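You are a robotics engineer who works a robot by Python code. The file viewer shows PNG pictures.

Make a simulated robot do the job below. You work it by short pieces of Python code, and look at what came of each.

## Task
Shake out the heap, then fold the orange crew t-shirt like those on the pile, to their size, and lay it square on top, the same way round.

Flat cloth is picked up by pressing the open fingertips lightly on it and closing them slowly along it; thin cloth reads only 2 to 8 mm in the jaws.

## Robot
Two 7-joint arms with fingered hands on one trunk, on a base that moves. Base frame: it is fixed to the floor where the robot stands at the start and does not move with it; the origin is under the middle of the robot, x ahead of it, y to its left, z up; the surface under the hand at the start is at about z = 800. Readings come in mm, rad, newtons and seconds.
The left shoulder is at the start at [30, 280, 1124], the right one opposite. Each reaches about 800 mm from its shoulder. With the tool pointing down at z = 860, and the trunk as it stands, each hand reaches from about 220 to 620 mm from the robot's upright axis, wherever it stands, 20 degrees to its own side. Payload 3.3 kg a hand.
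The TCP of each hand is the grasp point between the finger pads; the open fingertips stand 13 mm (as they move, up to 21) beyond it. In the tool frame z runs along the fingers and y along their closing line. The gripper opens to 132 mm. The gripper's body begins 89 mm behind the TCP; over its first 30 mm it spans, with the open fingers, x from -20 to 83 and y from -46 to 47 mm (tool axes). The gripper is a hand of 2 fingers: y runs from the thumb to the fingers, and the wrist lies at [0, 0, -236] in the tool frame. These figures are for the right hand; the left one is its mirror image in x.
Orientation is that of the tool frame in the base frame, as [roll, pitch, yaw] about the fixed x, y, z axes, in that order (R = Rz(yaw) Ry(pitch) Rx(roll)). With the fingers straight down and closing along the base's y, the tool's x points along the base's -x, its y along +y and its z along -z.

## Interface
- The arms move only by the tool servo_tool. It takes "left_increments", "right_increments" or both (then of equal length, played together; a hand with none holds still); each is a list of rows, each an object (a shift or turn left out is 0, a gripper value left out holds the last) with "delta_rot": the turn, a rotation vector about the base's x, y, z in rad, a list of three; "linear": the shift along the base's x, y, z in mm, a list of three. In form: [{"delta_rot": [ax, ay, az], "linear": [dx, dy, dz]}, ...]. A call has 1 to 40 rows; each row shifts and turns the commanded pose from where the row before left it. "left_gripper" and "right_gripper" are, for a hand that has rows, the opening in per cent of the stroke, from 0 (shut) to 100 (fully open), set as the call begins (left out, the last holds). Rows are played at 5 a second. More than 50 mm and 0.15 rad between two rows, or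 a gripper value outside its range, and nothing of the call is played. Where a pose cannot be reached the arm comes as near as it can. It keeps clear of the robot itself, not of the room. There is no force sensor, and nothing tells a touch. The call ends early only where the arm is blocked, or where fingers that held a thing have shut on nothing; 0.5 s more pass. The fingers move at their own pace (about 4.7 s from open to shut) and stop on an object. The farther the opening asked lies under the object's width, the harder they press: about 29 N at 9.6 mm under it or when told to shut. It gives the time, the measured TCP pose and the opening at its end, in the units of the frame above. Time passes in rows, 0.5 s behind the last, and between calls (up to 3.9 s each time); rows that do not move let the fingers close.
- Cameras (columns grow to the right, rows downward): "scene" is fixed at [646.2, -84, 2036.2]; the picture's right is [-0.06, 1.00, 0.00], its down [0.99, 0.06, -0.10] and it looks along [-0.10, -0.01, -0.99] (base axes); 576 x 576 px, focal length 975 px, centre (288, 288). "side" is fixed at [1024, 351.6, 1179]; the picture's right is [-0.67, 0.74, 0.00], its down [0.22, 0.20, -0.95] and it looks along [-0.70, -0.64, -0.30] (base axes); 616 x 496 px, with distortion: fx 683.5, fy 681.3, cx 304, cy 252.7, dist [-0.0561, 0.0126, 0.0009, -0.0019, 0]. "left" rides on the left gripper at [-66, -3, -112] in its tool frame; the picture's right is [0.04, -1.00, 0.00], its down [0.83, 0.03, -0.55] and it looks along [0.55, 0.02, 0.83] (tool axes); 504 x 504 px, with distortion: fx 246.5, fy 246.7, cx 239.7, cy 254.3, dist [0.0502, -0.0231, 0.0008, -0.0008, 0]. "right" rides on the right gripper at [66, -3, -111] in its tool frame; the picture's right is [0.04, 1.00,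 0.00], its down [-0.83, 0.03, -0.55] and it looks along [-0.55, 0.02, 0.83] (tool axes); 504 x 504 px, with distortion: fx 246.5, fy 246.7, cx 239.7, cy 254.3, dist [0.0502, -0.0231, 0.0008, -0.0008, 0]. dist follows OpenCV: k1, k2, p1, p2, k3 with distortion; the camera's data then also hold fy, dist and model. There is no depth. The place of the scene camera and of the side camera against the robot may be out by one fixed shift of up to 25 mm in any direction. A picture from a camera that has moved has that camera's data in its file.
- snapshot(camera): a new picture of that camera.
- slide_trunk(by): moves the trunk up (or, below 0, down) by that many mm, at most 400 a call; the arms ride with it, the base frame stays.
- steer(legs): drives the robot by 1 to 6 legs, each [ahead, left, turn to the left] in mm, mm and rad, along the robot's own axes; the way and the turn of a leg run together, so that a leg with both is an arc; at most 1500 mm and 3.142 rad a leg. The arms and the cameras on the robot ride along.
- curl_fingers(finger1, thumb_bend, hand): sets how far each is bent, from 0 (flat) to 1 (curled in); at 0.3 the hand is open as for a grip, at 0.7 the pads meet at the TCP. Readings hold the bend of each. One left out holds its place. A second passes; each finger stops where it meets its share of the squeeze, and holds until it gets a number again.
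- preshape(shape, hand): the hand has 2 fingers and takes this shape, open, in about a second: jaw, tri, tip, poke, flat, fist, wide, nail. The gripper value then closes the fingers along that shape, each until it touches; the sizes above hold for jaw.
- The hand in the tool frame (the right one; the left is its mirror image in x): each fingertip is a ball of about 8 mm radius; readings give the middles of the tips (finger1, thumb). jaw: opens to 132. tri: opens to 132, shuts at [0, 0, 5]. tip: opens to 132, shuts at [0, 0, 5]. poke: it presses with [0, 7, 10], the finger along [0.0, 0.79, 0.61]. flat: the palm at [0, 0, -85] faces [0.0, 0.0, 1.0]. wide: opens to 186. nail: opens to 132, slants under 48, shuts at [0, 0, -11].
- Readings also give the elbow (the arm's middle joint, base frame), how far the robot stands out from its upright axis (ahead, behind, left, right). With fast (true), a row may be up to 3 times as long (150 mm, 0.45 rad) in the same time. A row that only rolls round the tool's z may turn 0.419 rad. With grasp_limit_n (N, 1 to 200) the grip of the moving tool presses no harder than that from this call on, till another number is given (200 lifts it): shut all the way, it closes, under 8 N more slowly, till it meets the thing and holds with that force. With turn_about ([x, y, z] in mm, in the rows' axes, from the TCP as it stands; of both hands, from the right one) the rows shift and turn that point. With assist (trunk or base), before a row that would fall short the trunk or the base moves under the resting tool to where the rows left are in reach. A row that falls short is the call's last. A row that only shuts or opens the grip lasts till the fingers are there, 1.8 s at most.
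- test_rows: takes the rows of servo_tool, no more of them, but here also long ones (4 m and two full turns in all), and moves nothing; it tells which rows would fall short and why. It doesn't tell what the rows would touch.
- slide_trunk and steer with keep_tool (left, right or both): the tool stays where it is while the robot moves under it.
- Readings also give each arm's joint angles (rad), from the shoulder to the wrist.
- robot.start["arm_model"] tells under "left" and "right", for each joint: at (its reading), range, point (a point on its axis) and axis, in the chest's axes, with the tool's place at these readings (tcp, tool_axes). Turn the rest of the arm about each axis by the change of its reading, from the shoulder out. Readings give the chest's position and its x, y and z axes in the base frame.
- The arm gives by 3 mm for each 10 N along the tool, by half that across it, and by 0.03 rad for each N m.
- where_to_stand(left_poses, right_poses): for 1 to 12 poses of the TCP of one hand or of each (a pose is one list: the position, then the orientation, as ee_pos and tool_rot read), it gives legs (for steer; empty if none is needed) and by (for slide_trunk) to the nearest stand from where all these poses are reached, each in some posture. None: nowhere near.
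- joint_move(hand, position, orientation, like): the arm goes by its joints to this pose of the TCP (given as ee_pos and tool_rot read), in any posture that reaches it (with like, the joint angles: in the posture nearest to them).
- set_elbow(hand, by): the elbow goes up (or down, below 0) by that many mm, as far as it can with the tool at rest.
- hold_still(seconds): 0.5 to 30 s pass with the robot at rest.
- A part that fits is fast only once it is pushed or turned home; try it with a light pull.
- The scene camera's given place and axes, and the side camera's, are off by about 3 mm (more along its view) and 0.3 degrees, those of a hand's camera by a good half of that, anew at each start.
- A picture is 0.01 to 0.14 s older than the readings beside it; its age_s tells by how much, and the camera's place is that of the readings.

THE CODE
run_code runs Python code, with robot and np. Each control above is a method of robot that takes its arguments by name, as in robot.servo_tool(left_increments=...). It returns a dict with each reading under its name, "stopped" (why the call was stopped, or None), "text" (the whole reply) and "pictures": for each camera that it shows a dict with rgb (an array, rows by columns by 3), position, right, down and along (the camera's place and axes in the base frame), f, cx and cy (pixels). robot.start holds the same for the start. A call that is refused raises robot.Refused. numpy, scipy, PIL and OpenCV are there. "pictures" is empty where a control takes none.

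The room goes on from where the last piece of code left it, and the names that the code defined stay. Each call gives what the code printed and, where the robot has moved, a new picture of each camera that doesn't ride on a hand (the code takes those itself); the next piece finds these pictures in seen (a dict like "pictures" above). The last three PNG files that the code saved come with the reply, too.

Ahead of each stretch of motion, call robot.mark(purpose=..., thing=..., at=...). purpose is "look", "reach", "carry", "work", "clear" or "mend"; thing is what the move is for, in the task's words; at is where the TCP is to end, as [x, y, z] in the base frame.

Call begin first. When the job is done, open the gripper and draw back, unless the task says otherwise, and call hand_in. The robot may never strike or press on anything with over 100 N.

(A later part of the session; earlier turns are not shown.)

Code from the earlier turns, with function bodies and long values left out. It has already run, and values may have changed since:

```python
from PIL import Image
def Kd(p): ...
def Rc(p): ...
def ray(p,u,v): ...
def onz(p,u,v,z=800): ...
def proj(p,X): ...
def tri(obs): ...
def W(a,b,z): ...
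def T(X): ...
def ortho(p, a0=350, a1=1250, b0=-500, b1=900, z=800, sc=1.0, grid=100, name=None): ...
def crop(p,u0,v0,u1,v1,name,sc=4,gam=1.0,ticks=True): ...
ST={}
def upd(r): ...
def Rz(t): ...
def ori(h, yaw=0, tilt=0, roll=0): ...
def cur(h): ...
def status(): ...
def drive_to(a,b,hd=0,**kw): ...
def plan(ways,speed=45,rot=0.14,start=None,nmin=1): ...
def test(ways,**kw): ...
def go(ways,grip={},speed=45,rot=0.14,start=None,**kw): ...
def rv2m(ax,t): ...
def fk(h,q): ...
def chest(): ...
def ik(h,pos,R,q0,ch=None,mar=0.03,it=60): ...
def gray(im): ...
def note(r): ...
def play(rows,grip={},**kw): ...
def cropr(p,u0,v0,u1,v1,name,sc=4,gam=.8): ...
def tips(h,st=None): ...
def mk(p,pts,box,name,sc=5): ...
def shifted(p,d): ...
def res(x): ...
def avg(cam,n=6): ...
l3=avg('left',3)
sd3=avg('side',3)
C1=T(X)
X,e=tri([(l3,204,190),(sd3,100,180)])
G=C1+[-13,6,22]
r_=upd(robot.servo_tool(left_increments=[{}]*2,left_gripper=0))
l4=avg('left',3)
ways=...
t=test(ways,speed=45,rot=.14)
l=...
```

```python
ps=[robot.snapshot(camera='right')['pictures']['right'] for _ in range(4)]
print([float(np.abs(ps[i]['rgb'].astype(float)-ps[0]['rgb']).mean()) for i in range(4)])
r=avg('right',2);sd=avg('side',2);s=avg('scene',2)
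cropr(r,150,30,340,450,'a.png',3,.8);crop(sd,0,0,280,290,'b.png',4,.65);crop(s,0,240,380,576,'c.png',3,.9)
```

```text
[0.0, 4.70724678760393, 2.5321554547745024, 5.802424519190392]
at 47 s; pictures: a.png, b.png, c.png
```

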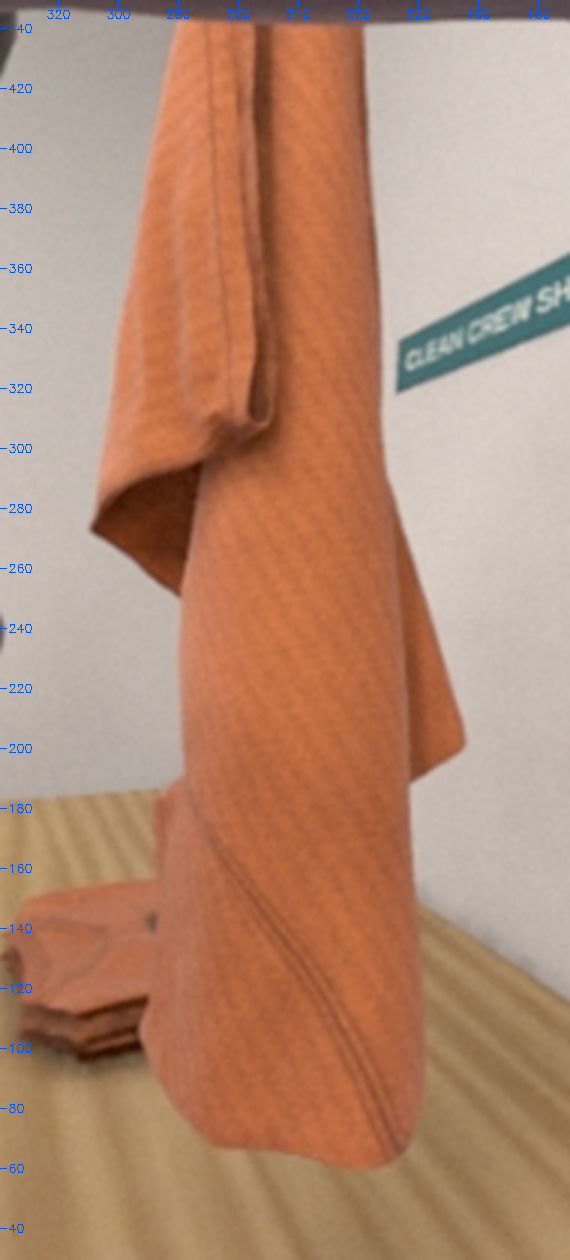

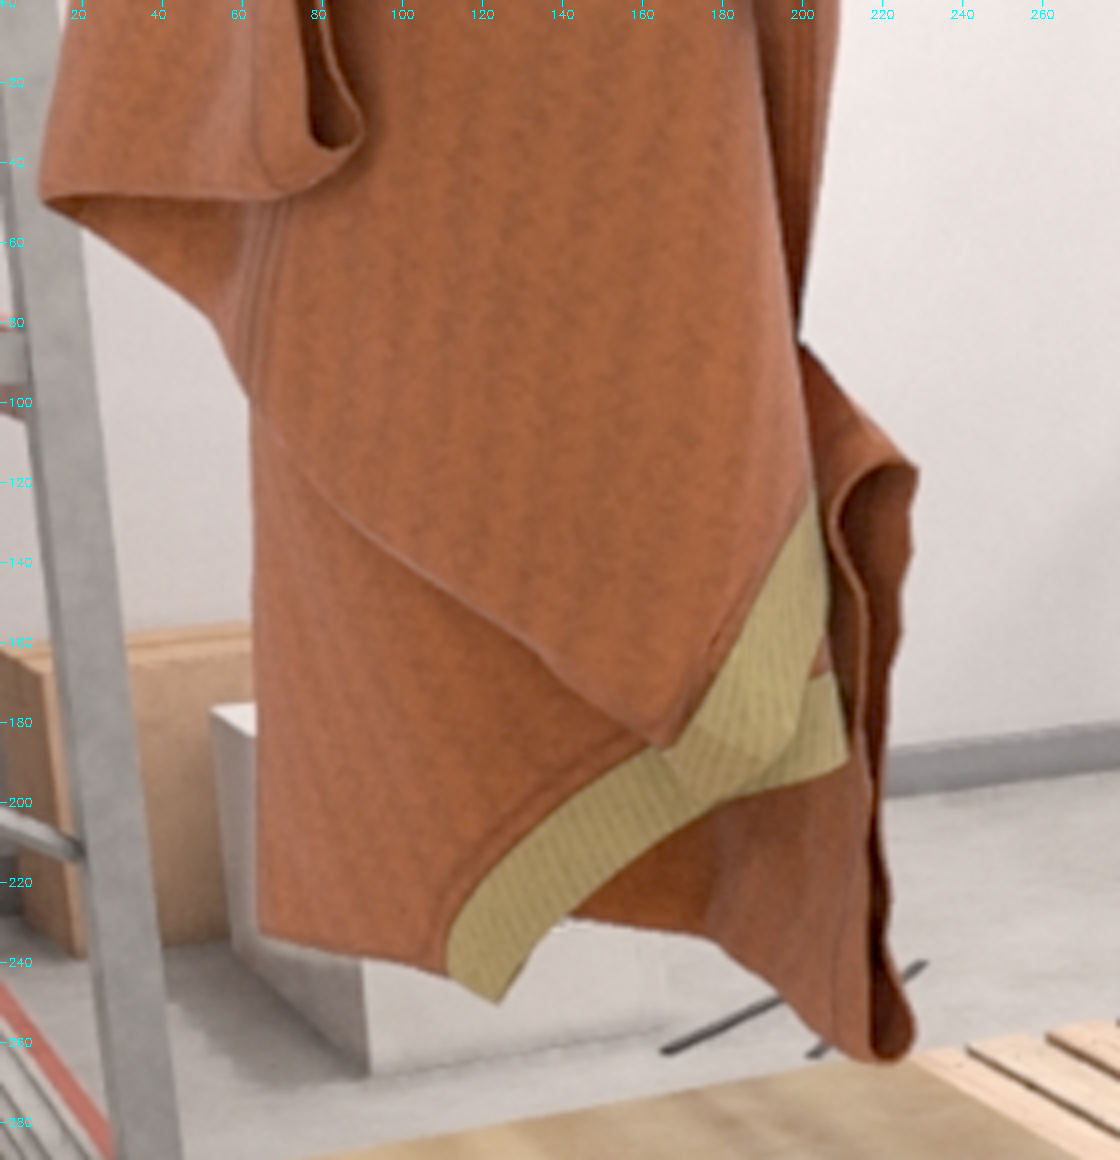

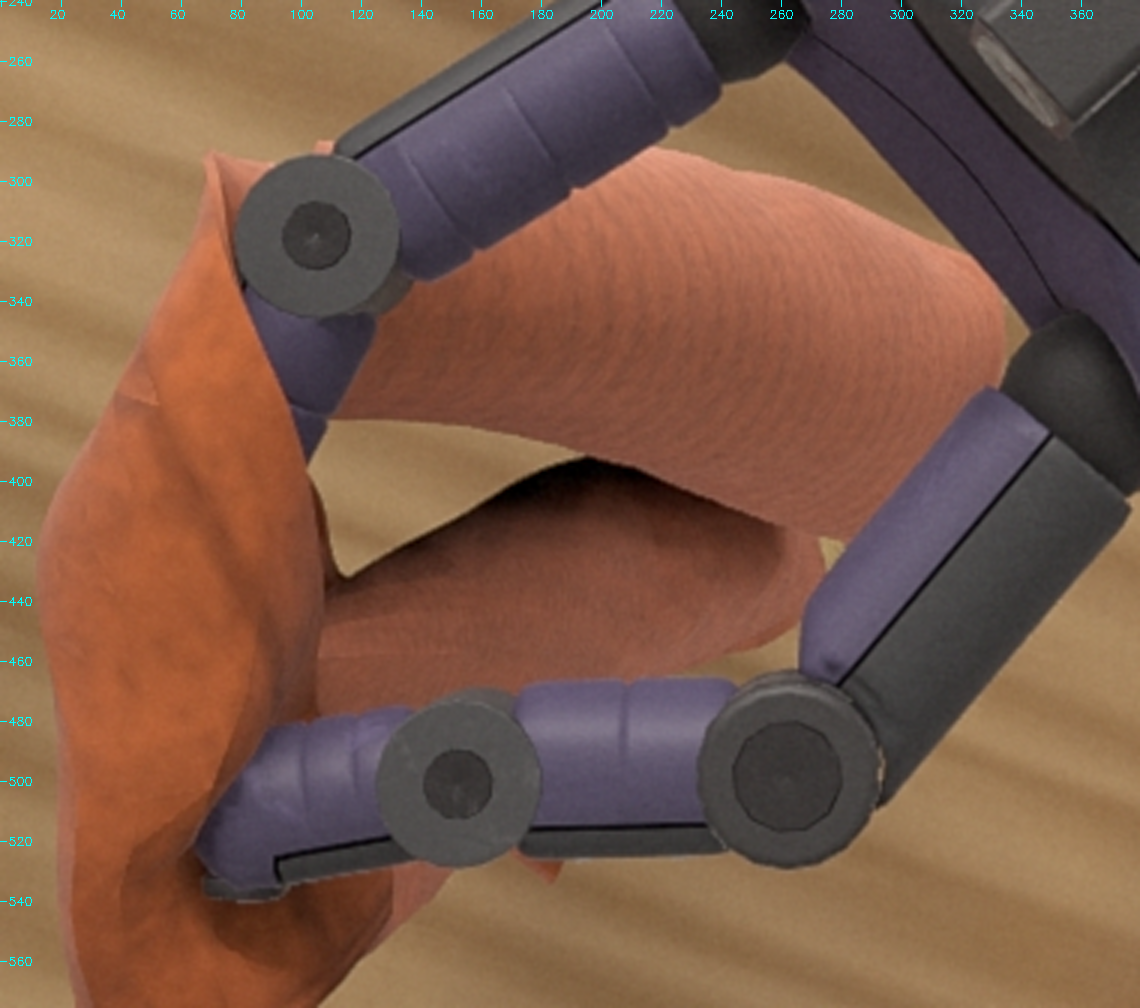

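```python
def omask(im):
    im=im.astype(float);return (im[...,0]>1.55*im[...,1])&(im[...,0]>40)
for i in range(6):
    q=robot.snapshot(camera='side');m=omask(q['pictures']['side']['rgb'])
    print(q.get('time_s'),np.where(m[200])[0].min(),np.where(m[:, :400].any(1))[0].max())
r=avg('right',1);s=avg('scene',1);sd=avg('side',1)
cropr(r,200,240,330,400,'a.png',7,.8);crop(s,0,250,200,450,'c.png',5,.9)
```

```text
None 13 317
None 13 312
None 12 308
None 13 303
None 12 313
None 12 314
at 47 s; pictures: a.png, c.png
```

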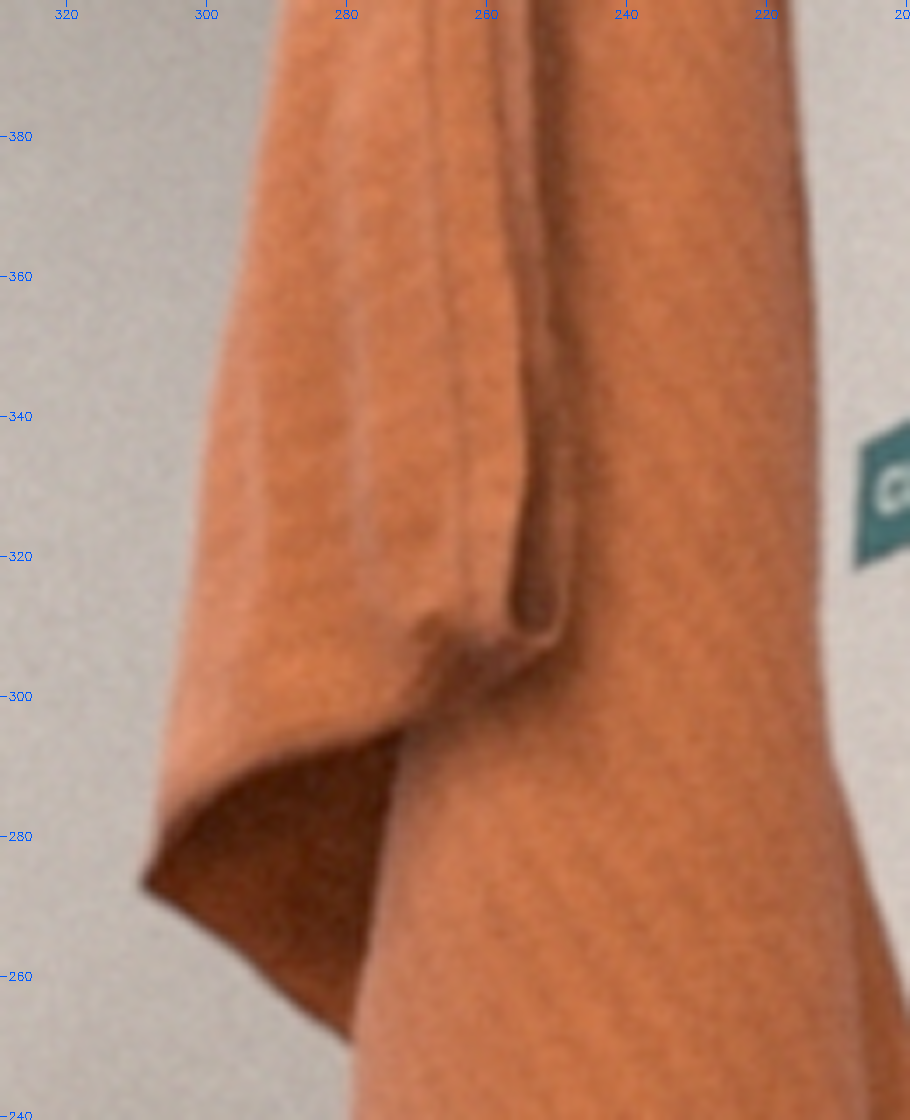

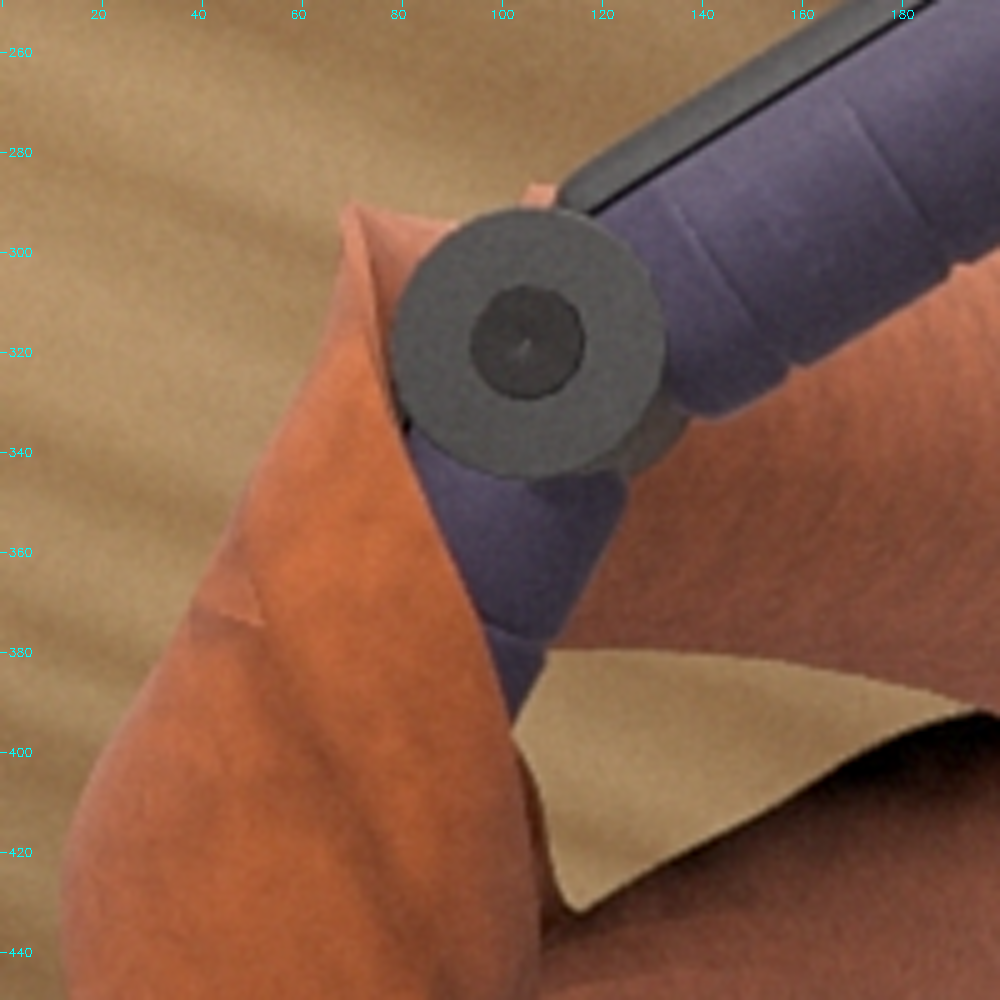

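```python
o,d=ray(r,255,309)
for t_ in range(300,500,25): print(t_,T(o+t_*d),proj(s,o+t_*d)[0])
o,d=ray(r,309,273)
for t_ in range(400,600,40): print('L',t_,T(o+t_*d),proj(s,o+t_*d)[0])
for n,ob in {'sleeve fold':[(r,184,201),(sd,10,50)],'opp shoulder':[(r,215,60),(sd,150,229)],'cuff':[(r,268,67),(sd,222,264)],'cuff2':[(r,287,184),(sd,228,117)]}.items():
    X,e=tri(ob);print(n,T(X),e)
l=avg('left',1);cropr(l,0,0,504,300,'a.png',2.5);cropr(r,150,30,340,450,'b.png',3,.8)
```

```text
300 [ 615.  -134.8 1305. ] [ 26.9 252.4]
325 [ 624.4 -112.4 1310.6] [ 49.7 272.9]
350 [ 633.8  -89.9 1316.2] [ 72.9 293.8]
375 [ 643.2  -67.4 1321.9] [ 96.6 315.1]
400 [ 652.6  -45.  1327.5] [120.8 336.8]
425 [ 662.   -22.5 1333.2] [145.5 359.1]
450 [ 671.4   -0.  1338.8] [170.8 381.8]
475 [ 680.8   22.4 1344.4] [196.6 404.9]
L 400 [ 578.   -12.8 1266.9] [204.5 261.9]
L 440 [ 585.6   26.3 1269.9] [249.3 286.1]
L 480 [ 593.2   65.5 1272.8] [294.8 310.7]
L 520 [ 600.7  104.7 1275.8] [340.9 335.6]
L 560 [ 608.3  143.8 1278.8] [387.6 360.8]
sleeve fold [ 784.5  -67.6 1157.2] [2.3, 2.3]
opp shoulder [ 676.8 -107.6  974.3] [22.6, 22.6]
cuff [634.6 -19.7 944.3] [22.1, 22.1]
cuff2 [ 642.8   68.1 1103.1] [0.7, 0.7]
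at 47 s; pictures: a.png, b.png
```

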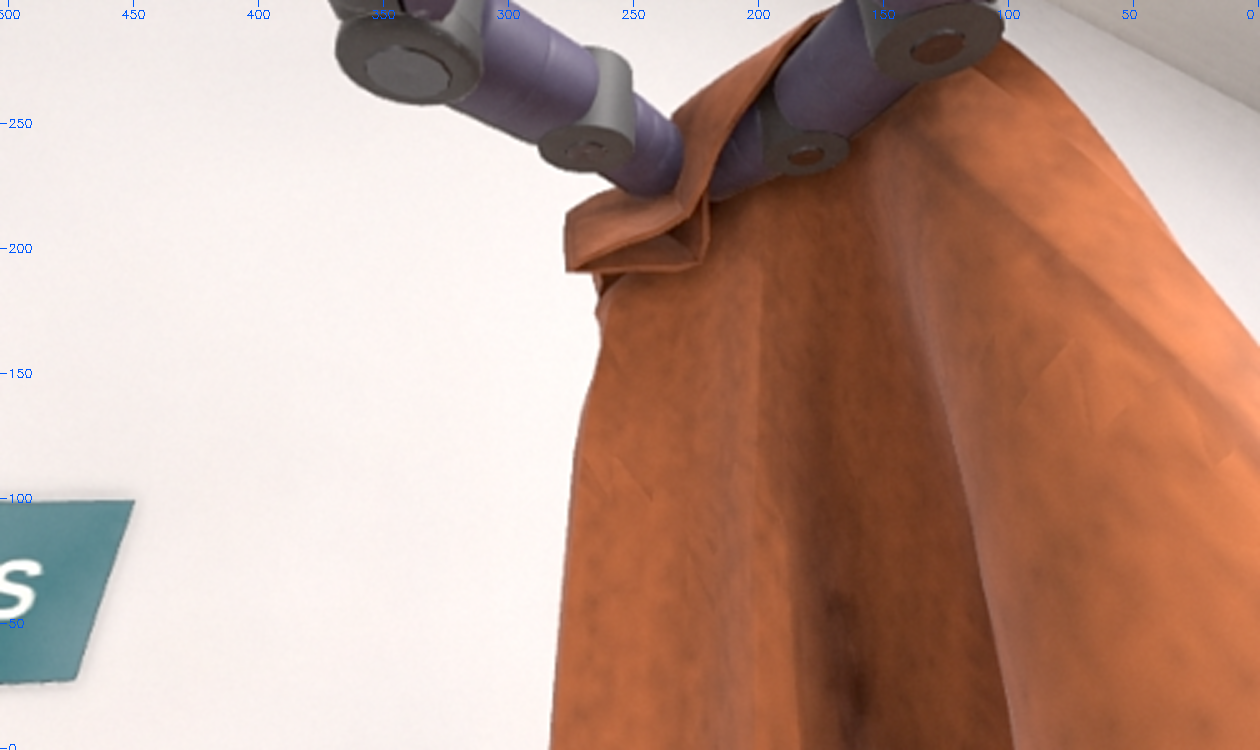

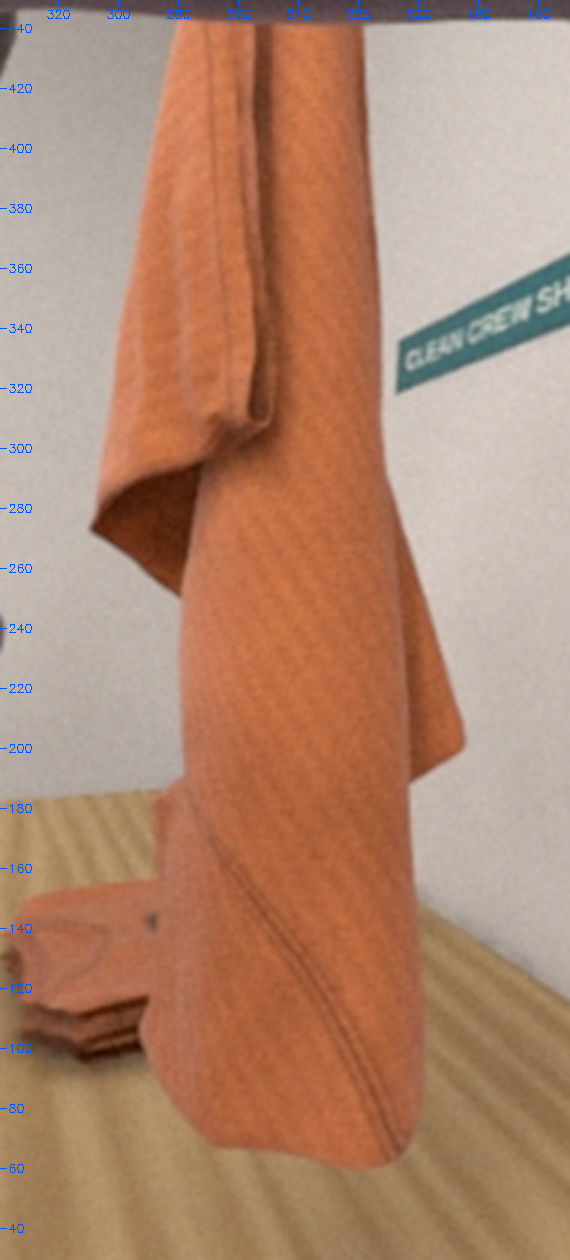

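```python
C2=np.array([633,-92,1316.]);G=C2+[-2,20,21]
Rg=ori('right',80,88);d=T(Rg[:,2])
t=test([{'right':(G-95*d,Rg)},{'right':(G,Rg)}],speed=45,rot=.14)
if 'short' not in t['text']:
    robot.mark(purpose='reach',thing='t-shirt hem corner',at=W(*G).tolist())
    go([{'right':(G-95*d,Rg)}],grip={'right':45});status()
    r3=avg('right',2);s3=avg('scene',2);cropr(r3,0,0,504,504,'a.png',2.2)
    print(proj(r3,[W(*C2),W(*G)]))
```

```text
every row is in reach
right fingertips at the last pose, as now bent (base frame): [[539.0, -198.0, 1337.0], [651.0, -249.0, 1336.0]]
>> right joints allow a turn about the tool's z of: [3.142, -2.967]
left T [ 700.4   27.8 1700.5] dir [0.86, -0.5, 0.0] close [-0.5, -0.86, -0.0] w 0.0 q [2.4, 0.34, -1.04, 1.14, -1.15, -0.26, 0.41] elbow [ 399.1  297.6 1541. ]
right T [ 613.9 -165.  1339.7] dir [0.17, 0.99, -0.03] close [-0.99, 0.17, 0.0] w 59.3 q [1.35, 1.04, -1.12, 1.93, -0.33, 0.54, -0.04] elbow [ 377.2 -574.8 1299. ]
base [193.5 -52.1   0. ] -0.7 chest [ 198.1  -56.2 1323.6] trunk [-606.0, 155.0] t 49.0 stopped None
[[232.5 161.4]
 [238.9 183.2]]
at 49 s; pictures: scene, side, a.png
```

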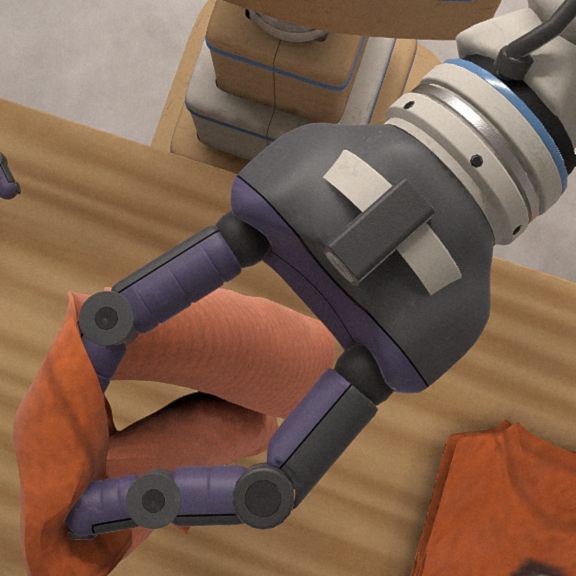

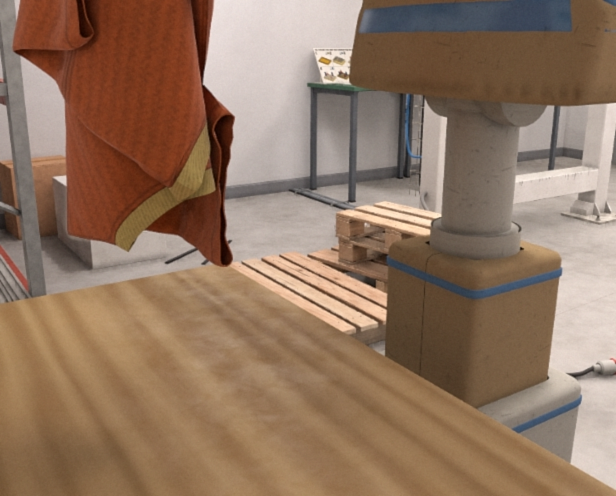

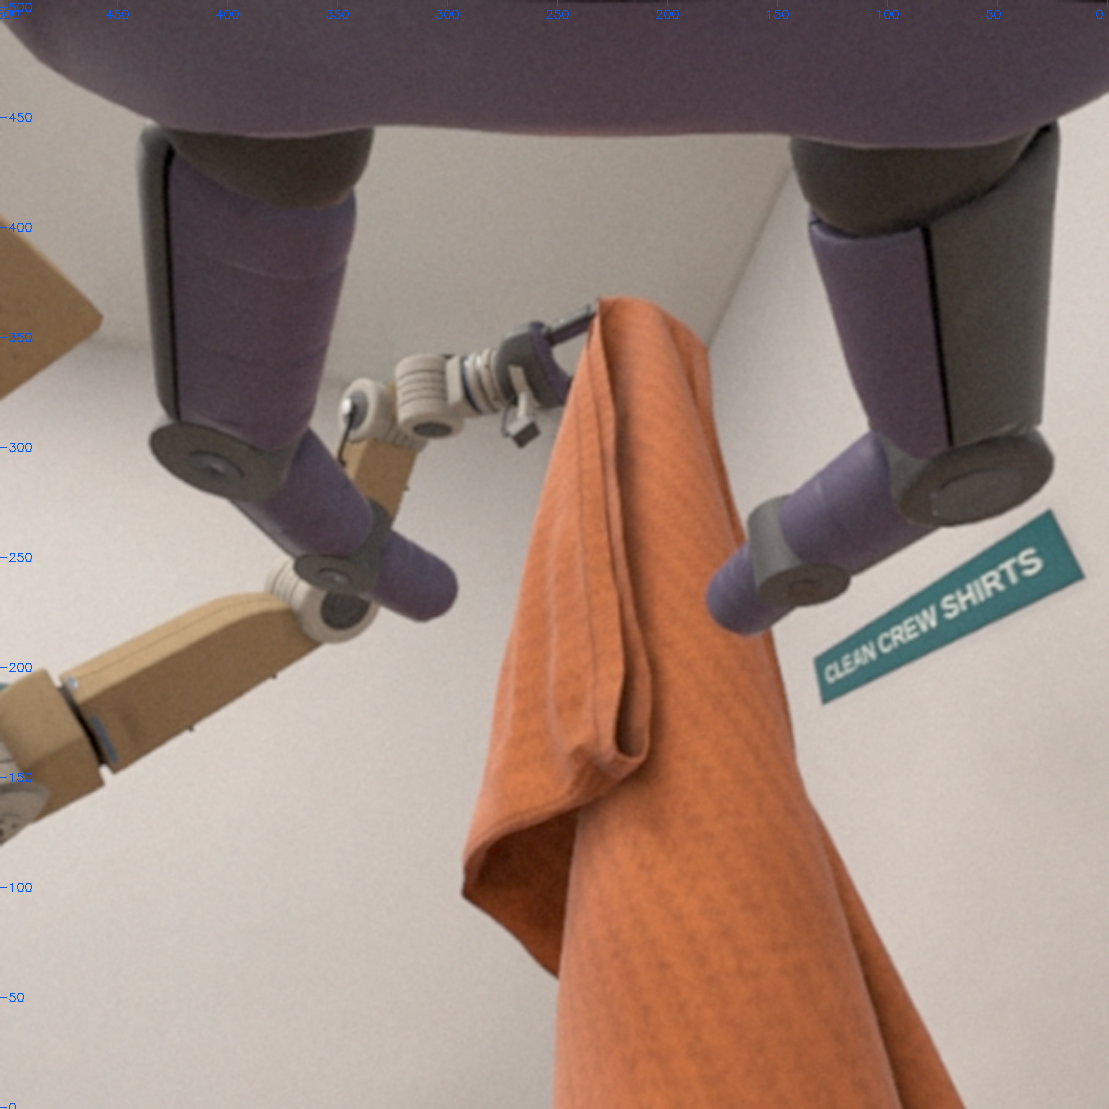

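```python
for i in range(4):
    q=avg('right',1);cropr(q,180,120,280,220,f't{i}.png',4)
Image.fromarray(np.hstack([np.array(Image.open(f't{i}.png')) for i in range(4)])).save('a.png')
X,e=tri([(r,254,309),(r3,218,158)]);print(T(X),e,proj(s3,X))
X,e=tri([(r,269,312),(r3,238,163)]);print(T(X),e,proj(s3,X))
X,e=tri([(r,309,273),(r3,293,98)]);print(T(X),e,proj(s3,X))
```

```text
[ 655.2  -44.3 1325.8] [2.2, 2.2] [[120.9 340.7]]
[ 642.9   -7.4 1336.3] [2.0, 2.0] [[174.2 339.4]]
[ 594.4   73.2 1274. ] [0.6, 0.6] [[303.9 315.2]]
at 49 s; pictures: t2.png, t3.png, a.png
```

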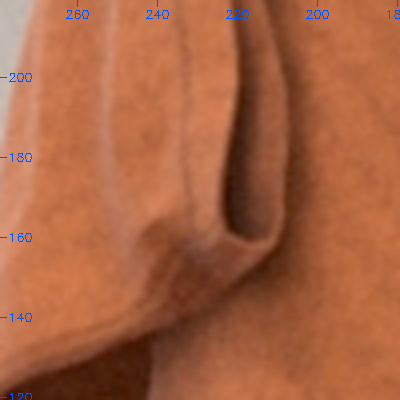

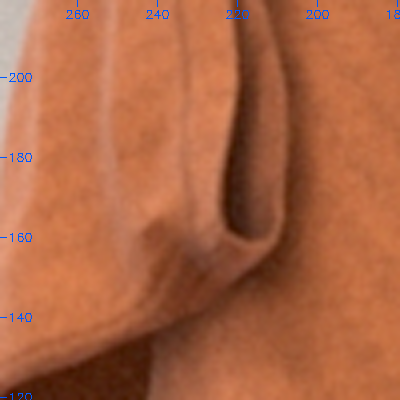

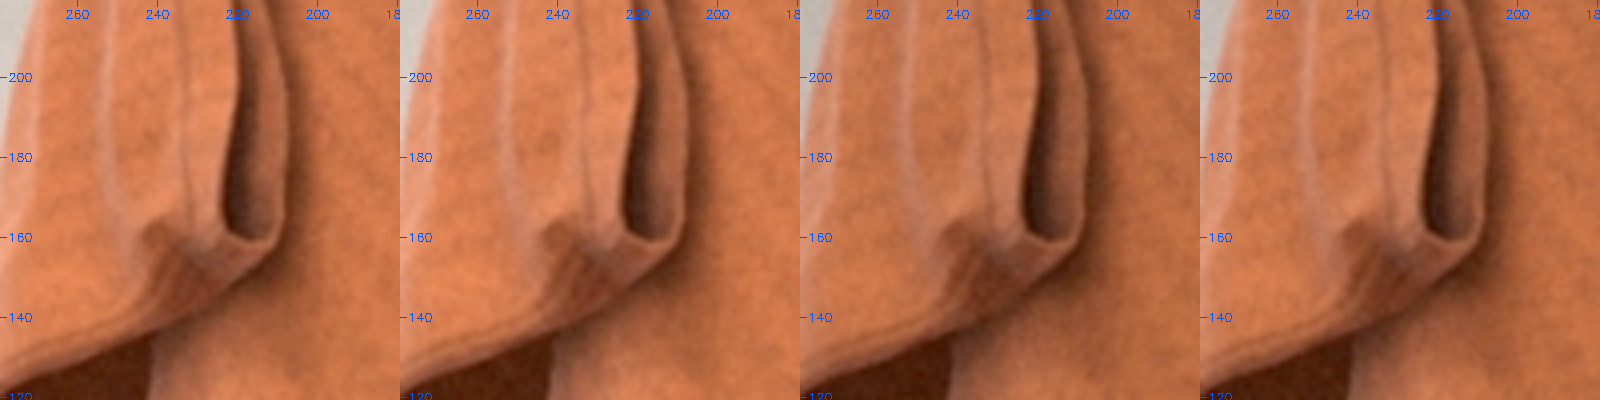

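```python
r3=avg('right',2)
go([{'right':((644,-100,1347),None),'v':25}]);status()
r4=avg('right',2);cropr(r4,100,80,380,360,'a.png',4)
```

```text
>> right joints allow a turn about the tool's z of: [3.316, -3.142]
left T [ 700.9   28.5 1700.4] dir [0.86, -0.5, 0.0] close [-0.5, -0.86, -0.0] w 0.0 q [2.4, 0.34, -1.04, 1.13, -1.15, -0.26, 0.41] elbow [ 399.1  297.6 1541. ]
right T [ 644.8  -99.6 1346.9] dir [0.17, 0.99, -0.03] close [-0.99, 0.17, 0.0] w 59.3 q [1.44, 0.81, -1.2, 1.81, -0.34, 0.42, -0.04] elbow [ 428.7 -530.4 1305. ]
base [193.5 -52.1   0. ] -0.7 chest [ 198.6  -55.8 1323.1] trunk [-606.0, 155.0] t 50.7 stopped None
at 51 s; pictures: scene, side, a.png
```

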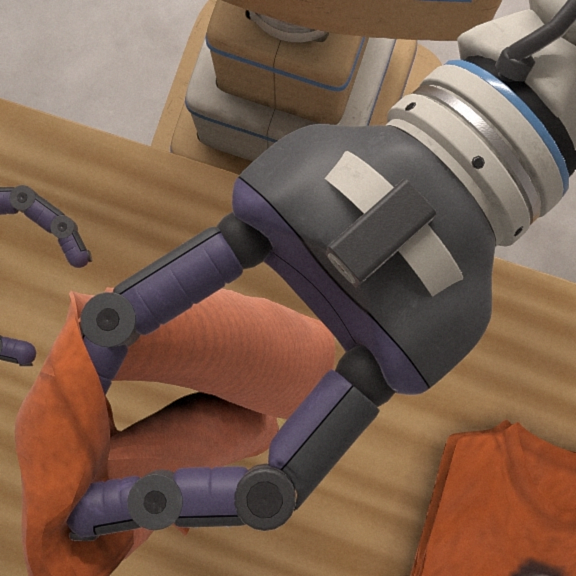

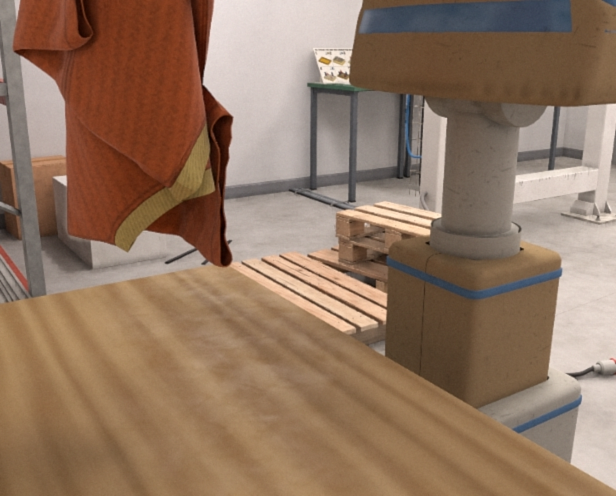

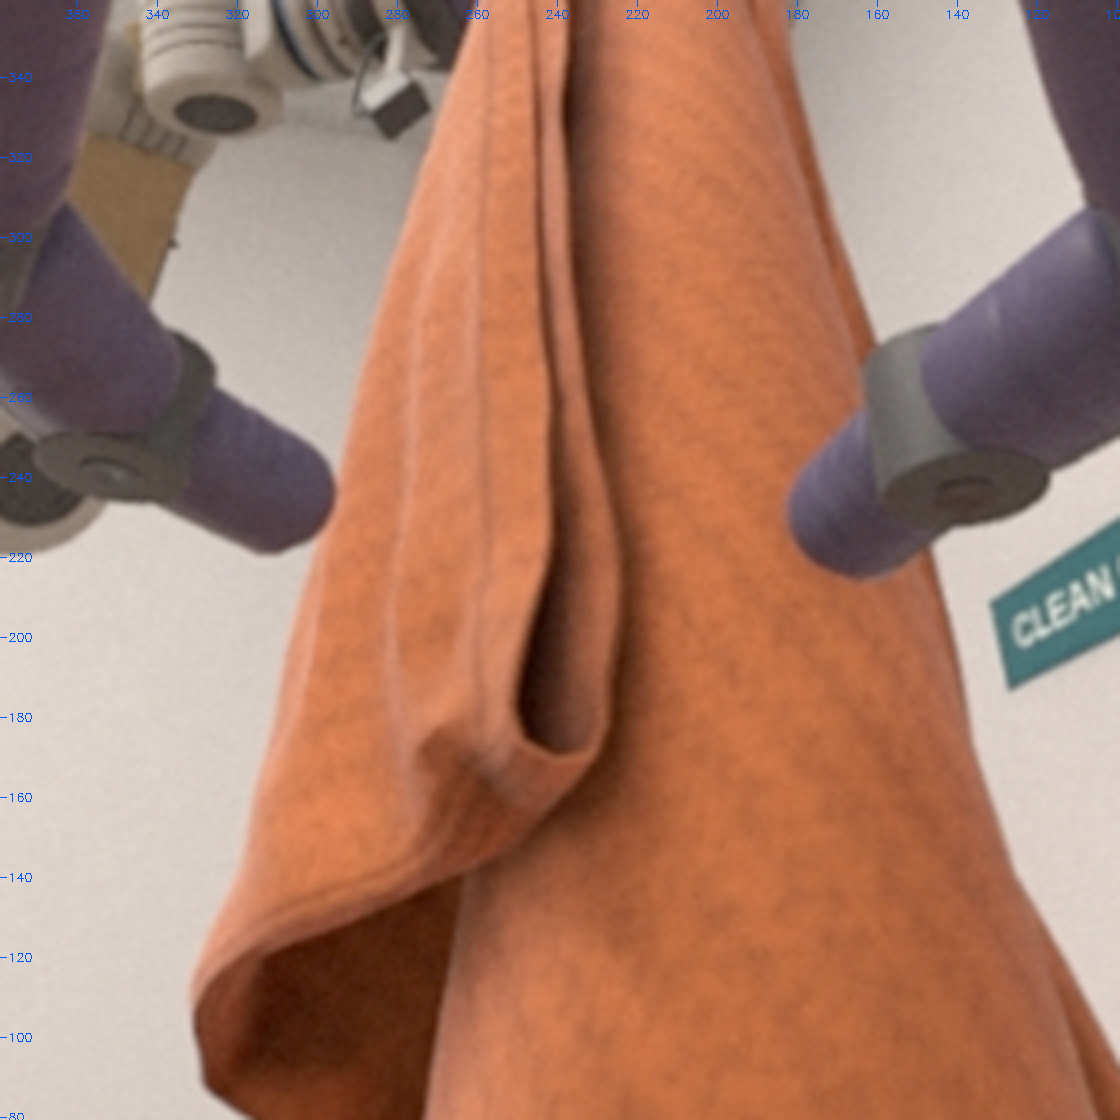

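```python
X,e=tri([(r3,216,159),(r4,239,170)]);print(T(X),e)
X2,e=tri([(r,253,309),(r3,216,159),(r4,239,170)]);print(T(X2),e)
X3,e=tri([(r3,239,164),(r4,268,178)]);print(T(X3),e)
C2=T(X)
if -70<C2[1]<-20:
    G=C2+[-3,20,23];print(G)
    robot.mark(purpose='reach',thing='t-shirt hem corner',at=W(*G).tolist())
    go([{'right':(G,None),'v':22}])
    r_=upd(robot.servo_tool(right_increments=[{}]*2,right_gripper=0));note(r_);status()
    r5=avg('right',2);cropr(r5,0,0,504,504,'a.png',2);print(ST['right_fingertips'])
```

```text
[ 652.4  -64.3 1320.3] [0.4, 0.4]
[ 655.5  -47.6 1325.1] [2.4, 1.7, 1.3]
[ 635.4  -49.1 1326.7] [0.3, 0.3]
[ 649.4  -44.3 1343.3]
>> right joints allow a turn about the tool's z of: [3.316, -3.142]
>> right joints allow a turn about the tool's z of: [3.316, -3.142]
left T [ 700.7   28.8 1700.4] dir [0.86, -0.5, 0.0] close [-0.5, -0.86, -0.0] w 0.0 q [2.4, 0.34, -1.04, 1.13, -1.15, -0.26, 0.41] elbow [ 399.1  297.6 1541. ]
right T [ 648.9  -45.1 1343.6] dir [0.17, 0.98, -0.03] close [-0.99, 0.17, 0.0] w 0.0 q [1.45, 0.66, -1.22, 1.77, -0.34, 0.31, -0.06] elbow [ 456.6 -494.3 1302. ]
base [193.5 -52.1   0. ] -0.7 chest [ 198.8  -55.4 1323.1] trunk [-606.0, 155.0] t 55.2 stopped None
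[[-0.7, 8.1, 6.7], [0.0, -7.9, 6.4]]
at 56 s; pictures: scene, side, a.png
```

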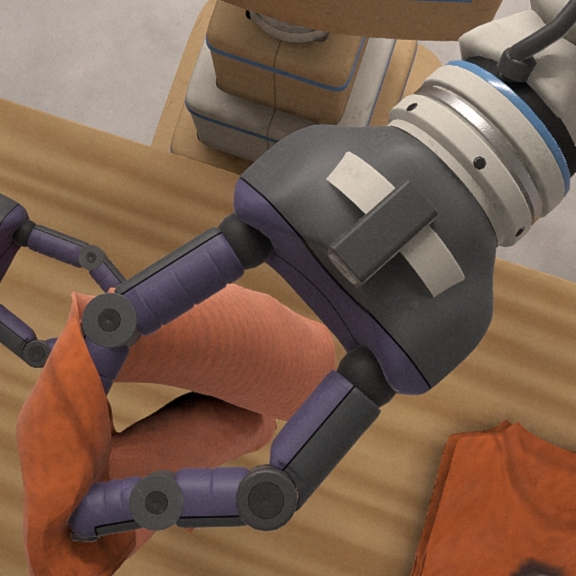

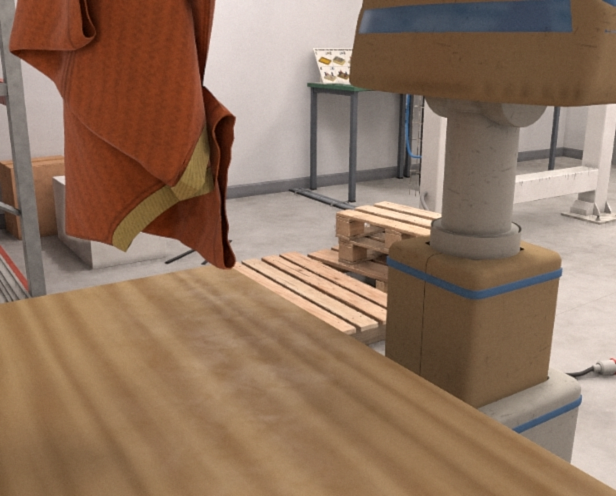

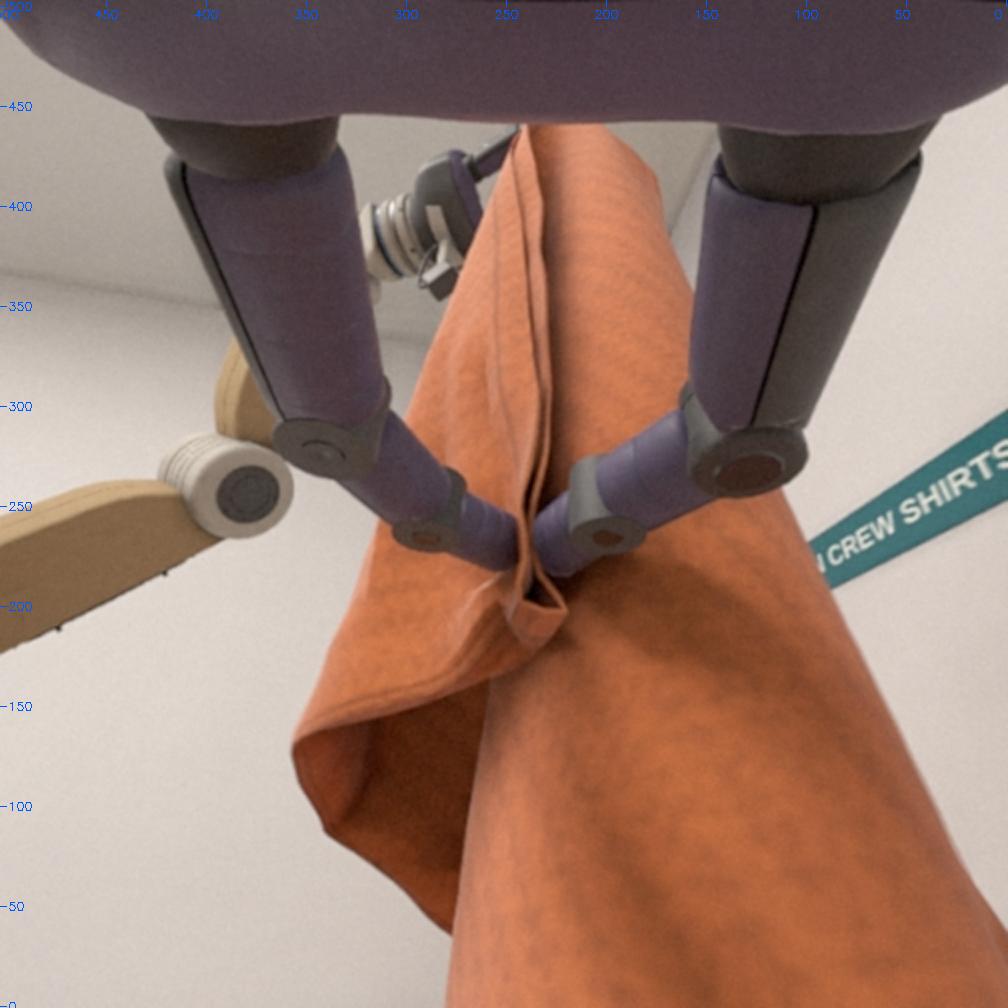

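```python
def orr(h,yaw,tilt,spin):
    # as ori, then spun about the fingers so the camera goes outward (spin>0, deg)
    sg=1 if h=='left' else -1
    return ori(h,yaw,tilt)@Rz(np.radians(sg*spin))
print(T(orr('left',0,90,90)@[-1,0,0]),T(orr('right',0,90,90)@[1,0,0]))
ways=[{'left':((700,90,1630),orr('left',-20,82,45)),'right':((670,-190,1430),orr('right',45,80,40))},
      {'left':((700,125,1560),orr('left',-10,72,90)),'right':((700,-245,1560),orr('right',10,72,90))}]
test(ways,speed=35,rot=.14)
more=[{'left':((930,125,1500),orr('left',-10,85,90)),'right':((930,-245,1500),orr('right',10,85,90))},
      {'left':((750,125,1150),orr('left',-10,55,90)),'right':((750,-245,1150),orr('right',10,55,90))},
      {'left':((480,125,830),orr('left',-10,20,90)),'right':((480,-245,830),orr('right',10,20,90))}]
test(ways+more,speed=90,rot=.25);
```

```text
[ 0.  1. -0.] [-0. -1. -0.]
every row is in reach
left fingertips at the last pose, as now bent (base frame): [[712.0, -55.0, 1548.0], [713.0, -56.0, 1561.0]]
right fingertips at the last pose, as now bent (base frame): [[620.0, -413.0, 1550.0], [624.0, -414.0, 1566.0]]
every row is in reach
left fingertips at the last pose, as now bent (base frame): [[489.0, 4.0, 820.0], [499.0, 0.0, 827.0]]
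right fingertips at the last pose, as now bent (base frame): [[398.0, -358.0, 821.0], [412.0, -359.0, 827.0]]
at 60 s; pictures: scene, side
```

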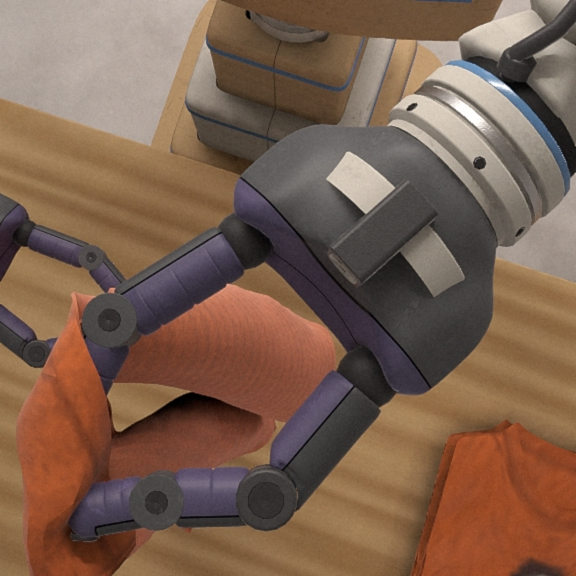

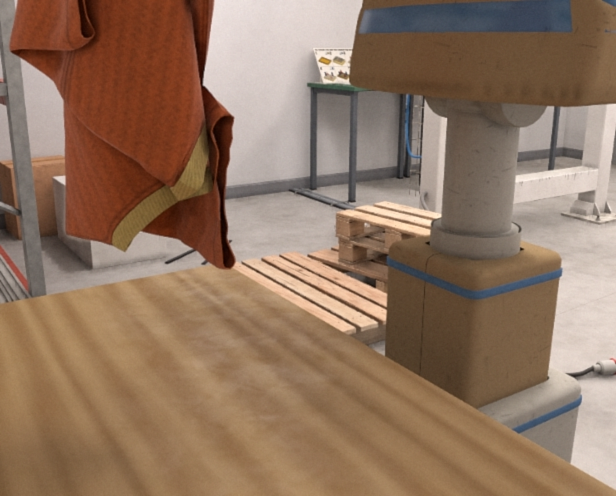

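```python
robot.mark(purpose='work',thing='t-shirt',at=W(700,125,1560).tolist())
go(ways,speed=35);status()
l=avg('left',1);r=avg('right',1);crop(l,0,0,504,504,'a.png',2,.8);crop(r,0,0,504,504,'b.png',2,.8)
```

```text
>> left joints allow a turn about the tool's z of: [2.618, -3.665] | right joints allow a turn about the tool's z of: [3.665, -2.618]
left T [ 699.4  125.7 1559.8] dir [0.94, -0.16, -0.31] close [-0.3, 0.05, -0.95] w 0.0 q [2.64, 0.51, -1.61, 1.58, -1.31, -0.09, -0.56] elbow [ 346.8  339.9 1560. ]
right T [ 699.4 -244.9 1560. ] dir [0.94, 0.16, -0.31] close [-0.3, -0.05, -0.95] w 0.0 q [2.62, 0.52, -1.57, 1.56, -1.32, -0.1, -0.61] elbow [ 346.1 -454.7 1555. ]
base [193.4 -52.2   0. ] -0.7 chest [ 197.5  -55.  1324. ] trunk [-606.0, 155.0] t 63.8 stopped None
at 64 s; pictures: scene, side, a.png, b.png
```

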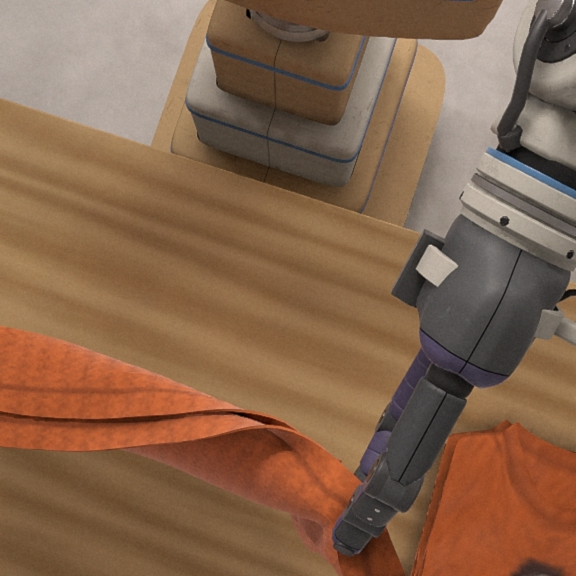

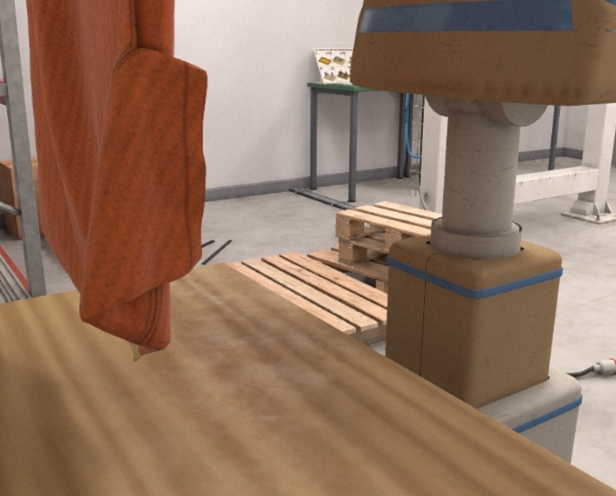

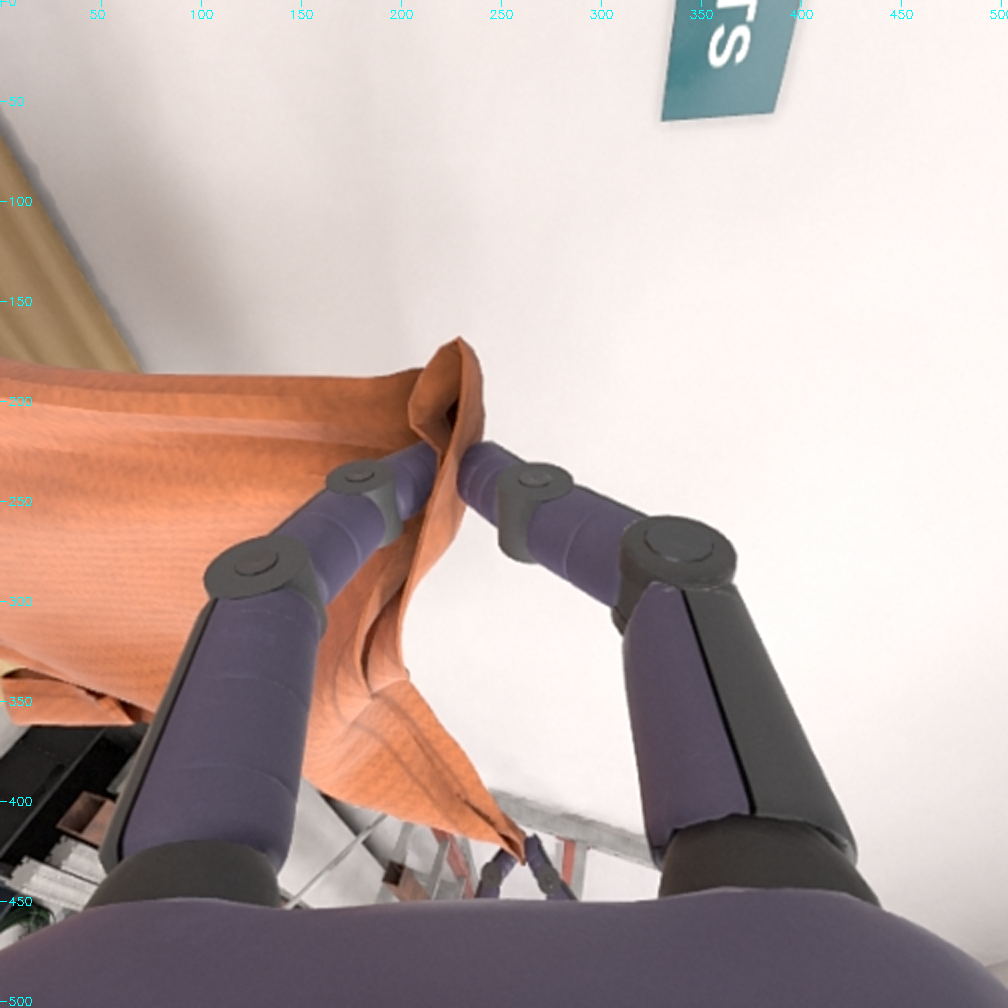

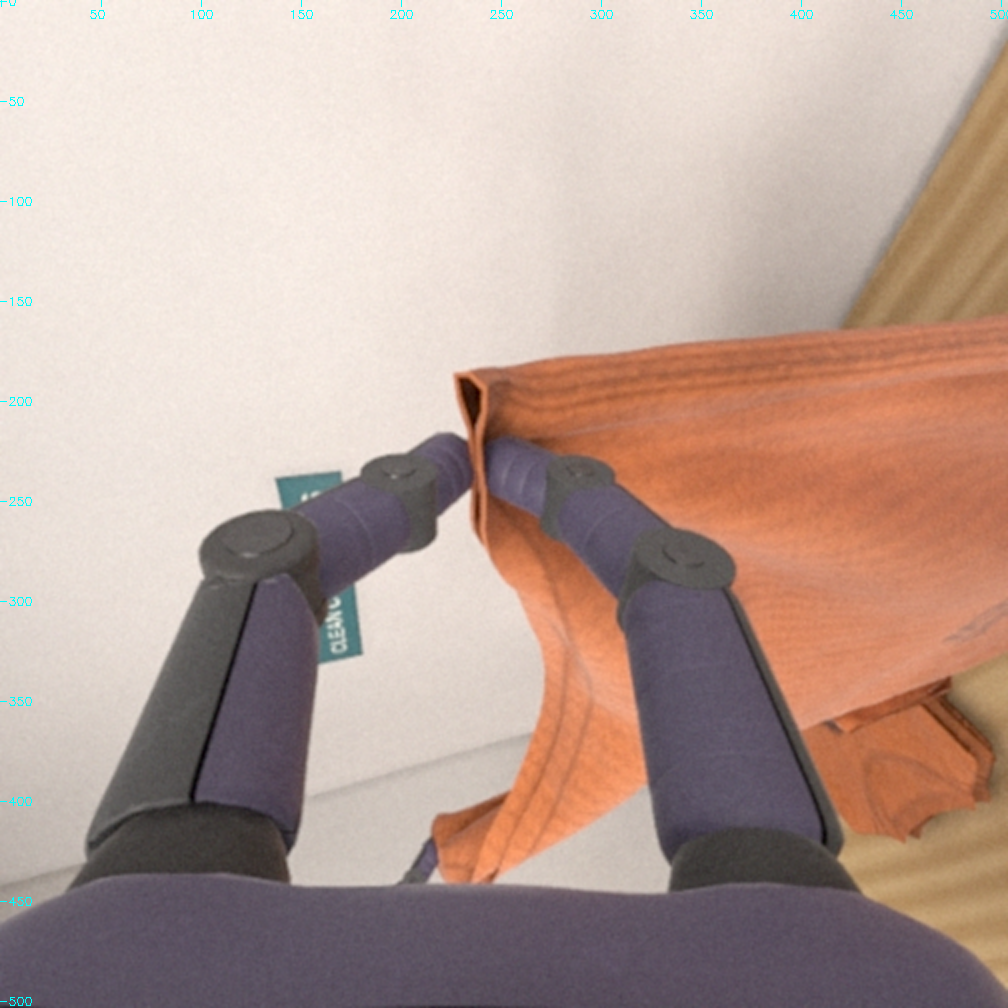

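```python
# hem curve from the two hand cameras
lp=[(213,290),(200,320),(203,338),(220,362),(240,392),(258,418)]
rp=np.array([(238,260),(245,280),(257,293),(266,310),(272,335),(272,350),(268,375),(260,398),(248,425)],float)
rr=np.vstack([np.linspace(rp[i],rp[i+1],8) for i in range(len(rp)-1)])
s=avg('scene',1);sd=avg('side',1)
sp=np.array([(0,326),(60,340),(120,365),(180,392),(240,412),(280,420),(320,447),(355,475)],float)
ss=np.vstack([np.linspace(sp[i],sp[i+1],8) for i in range(len(sp)-1)])
for u,v in lp:
    best=min((tri([(l,u,v),(s,*q)]) for q in ss),key=lambda x:sum(x[1]));print(T(best[0]),best[1])
for u,v in rp:
    best=min((tri([(r,u,v),(s,*q)]) for q in ss),key=lambda x:sum(x[1]));print('r',T(best[0]),best[1])
crop(sd,0,0,280,400,'a.png',3,.65);crop(r,380,240,504,440,'b.png',5,.9)
```

```text
[ 676.7  112.7 1550.3] [0.3, 0.3]
[ 670.2   92.3 1541.7] [0.3, 0.3]
[ 666.5   79.6 1542.5] [0.3, 0.3]
[ 668.4   47.2 1547.4] [0.2, 0.2]
[ 665.7    9.2 1558.6] [0.4, 0.4]
[ 661.6  -22.9 1572.2] [0.2, 0.2]
r [ 716.5 -118.4 1518.4] [67.7, 67.7]
r [ 711.7 -108.2 1515.2] [57.2, 57.2]
r [ 707.1 -102.9 1506.1] [48.8, 48.8]
r [ 700.6  -96.3 1501.3] [39.2, 39.2]
r [ 690.6  -87.4 1502.2] [26.7, 26.7]
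r [ 684.9  -82.4 1506.6] [20.2, 20.2]
r [ 675.8  -74.8 1517.7] [10.6, 10.6]
r [ 668.3  -68.3 1531.3] [3.2, 3.2]
r [ 663.4  -20.9 1540.5] [0.0, 0.0]
at 68 s; pictures: a.png, b.png
```

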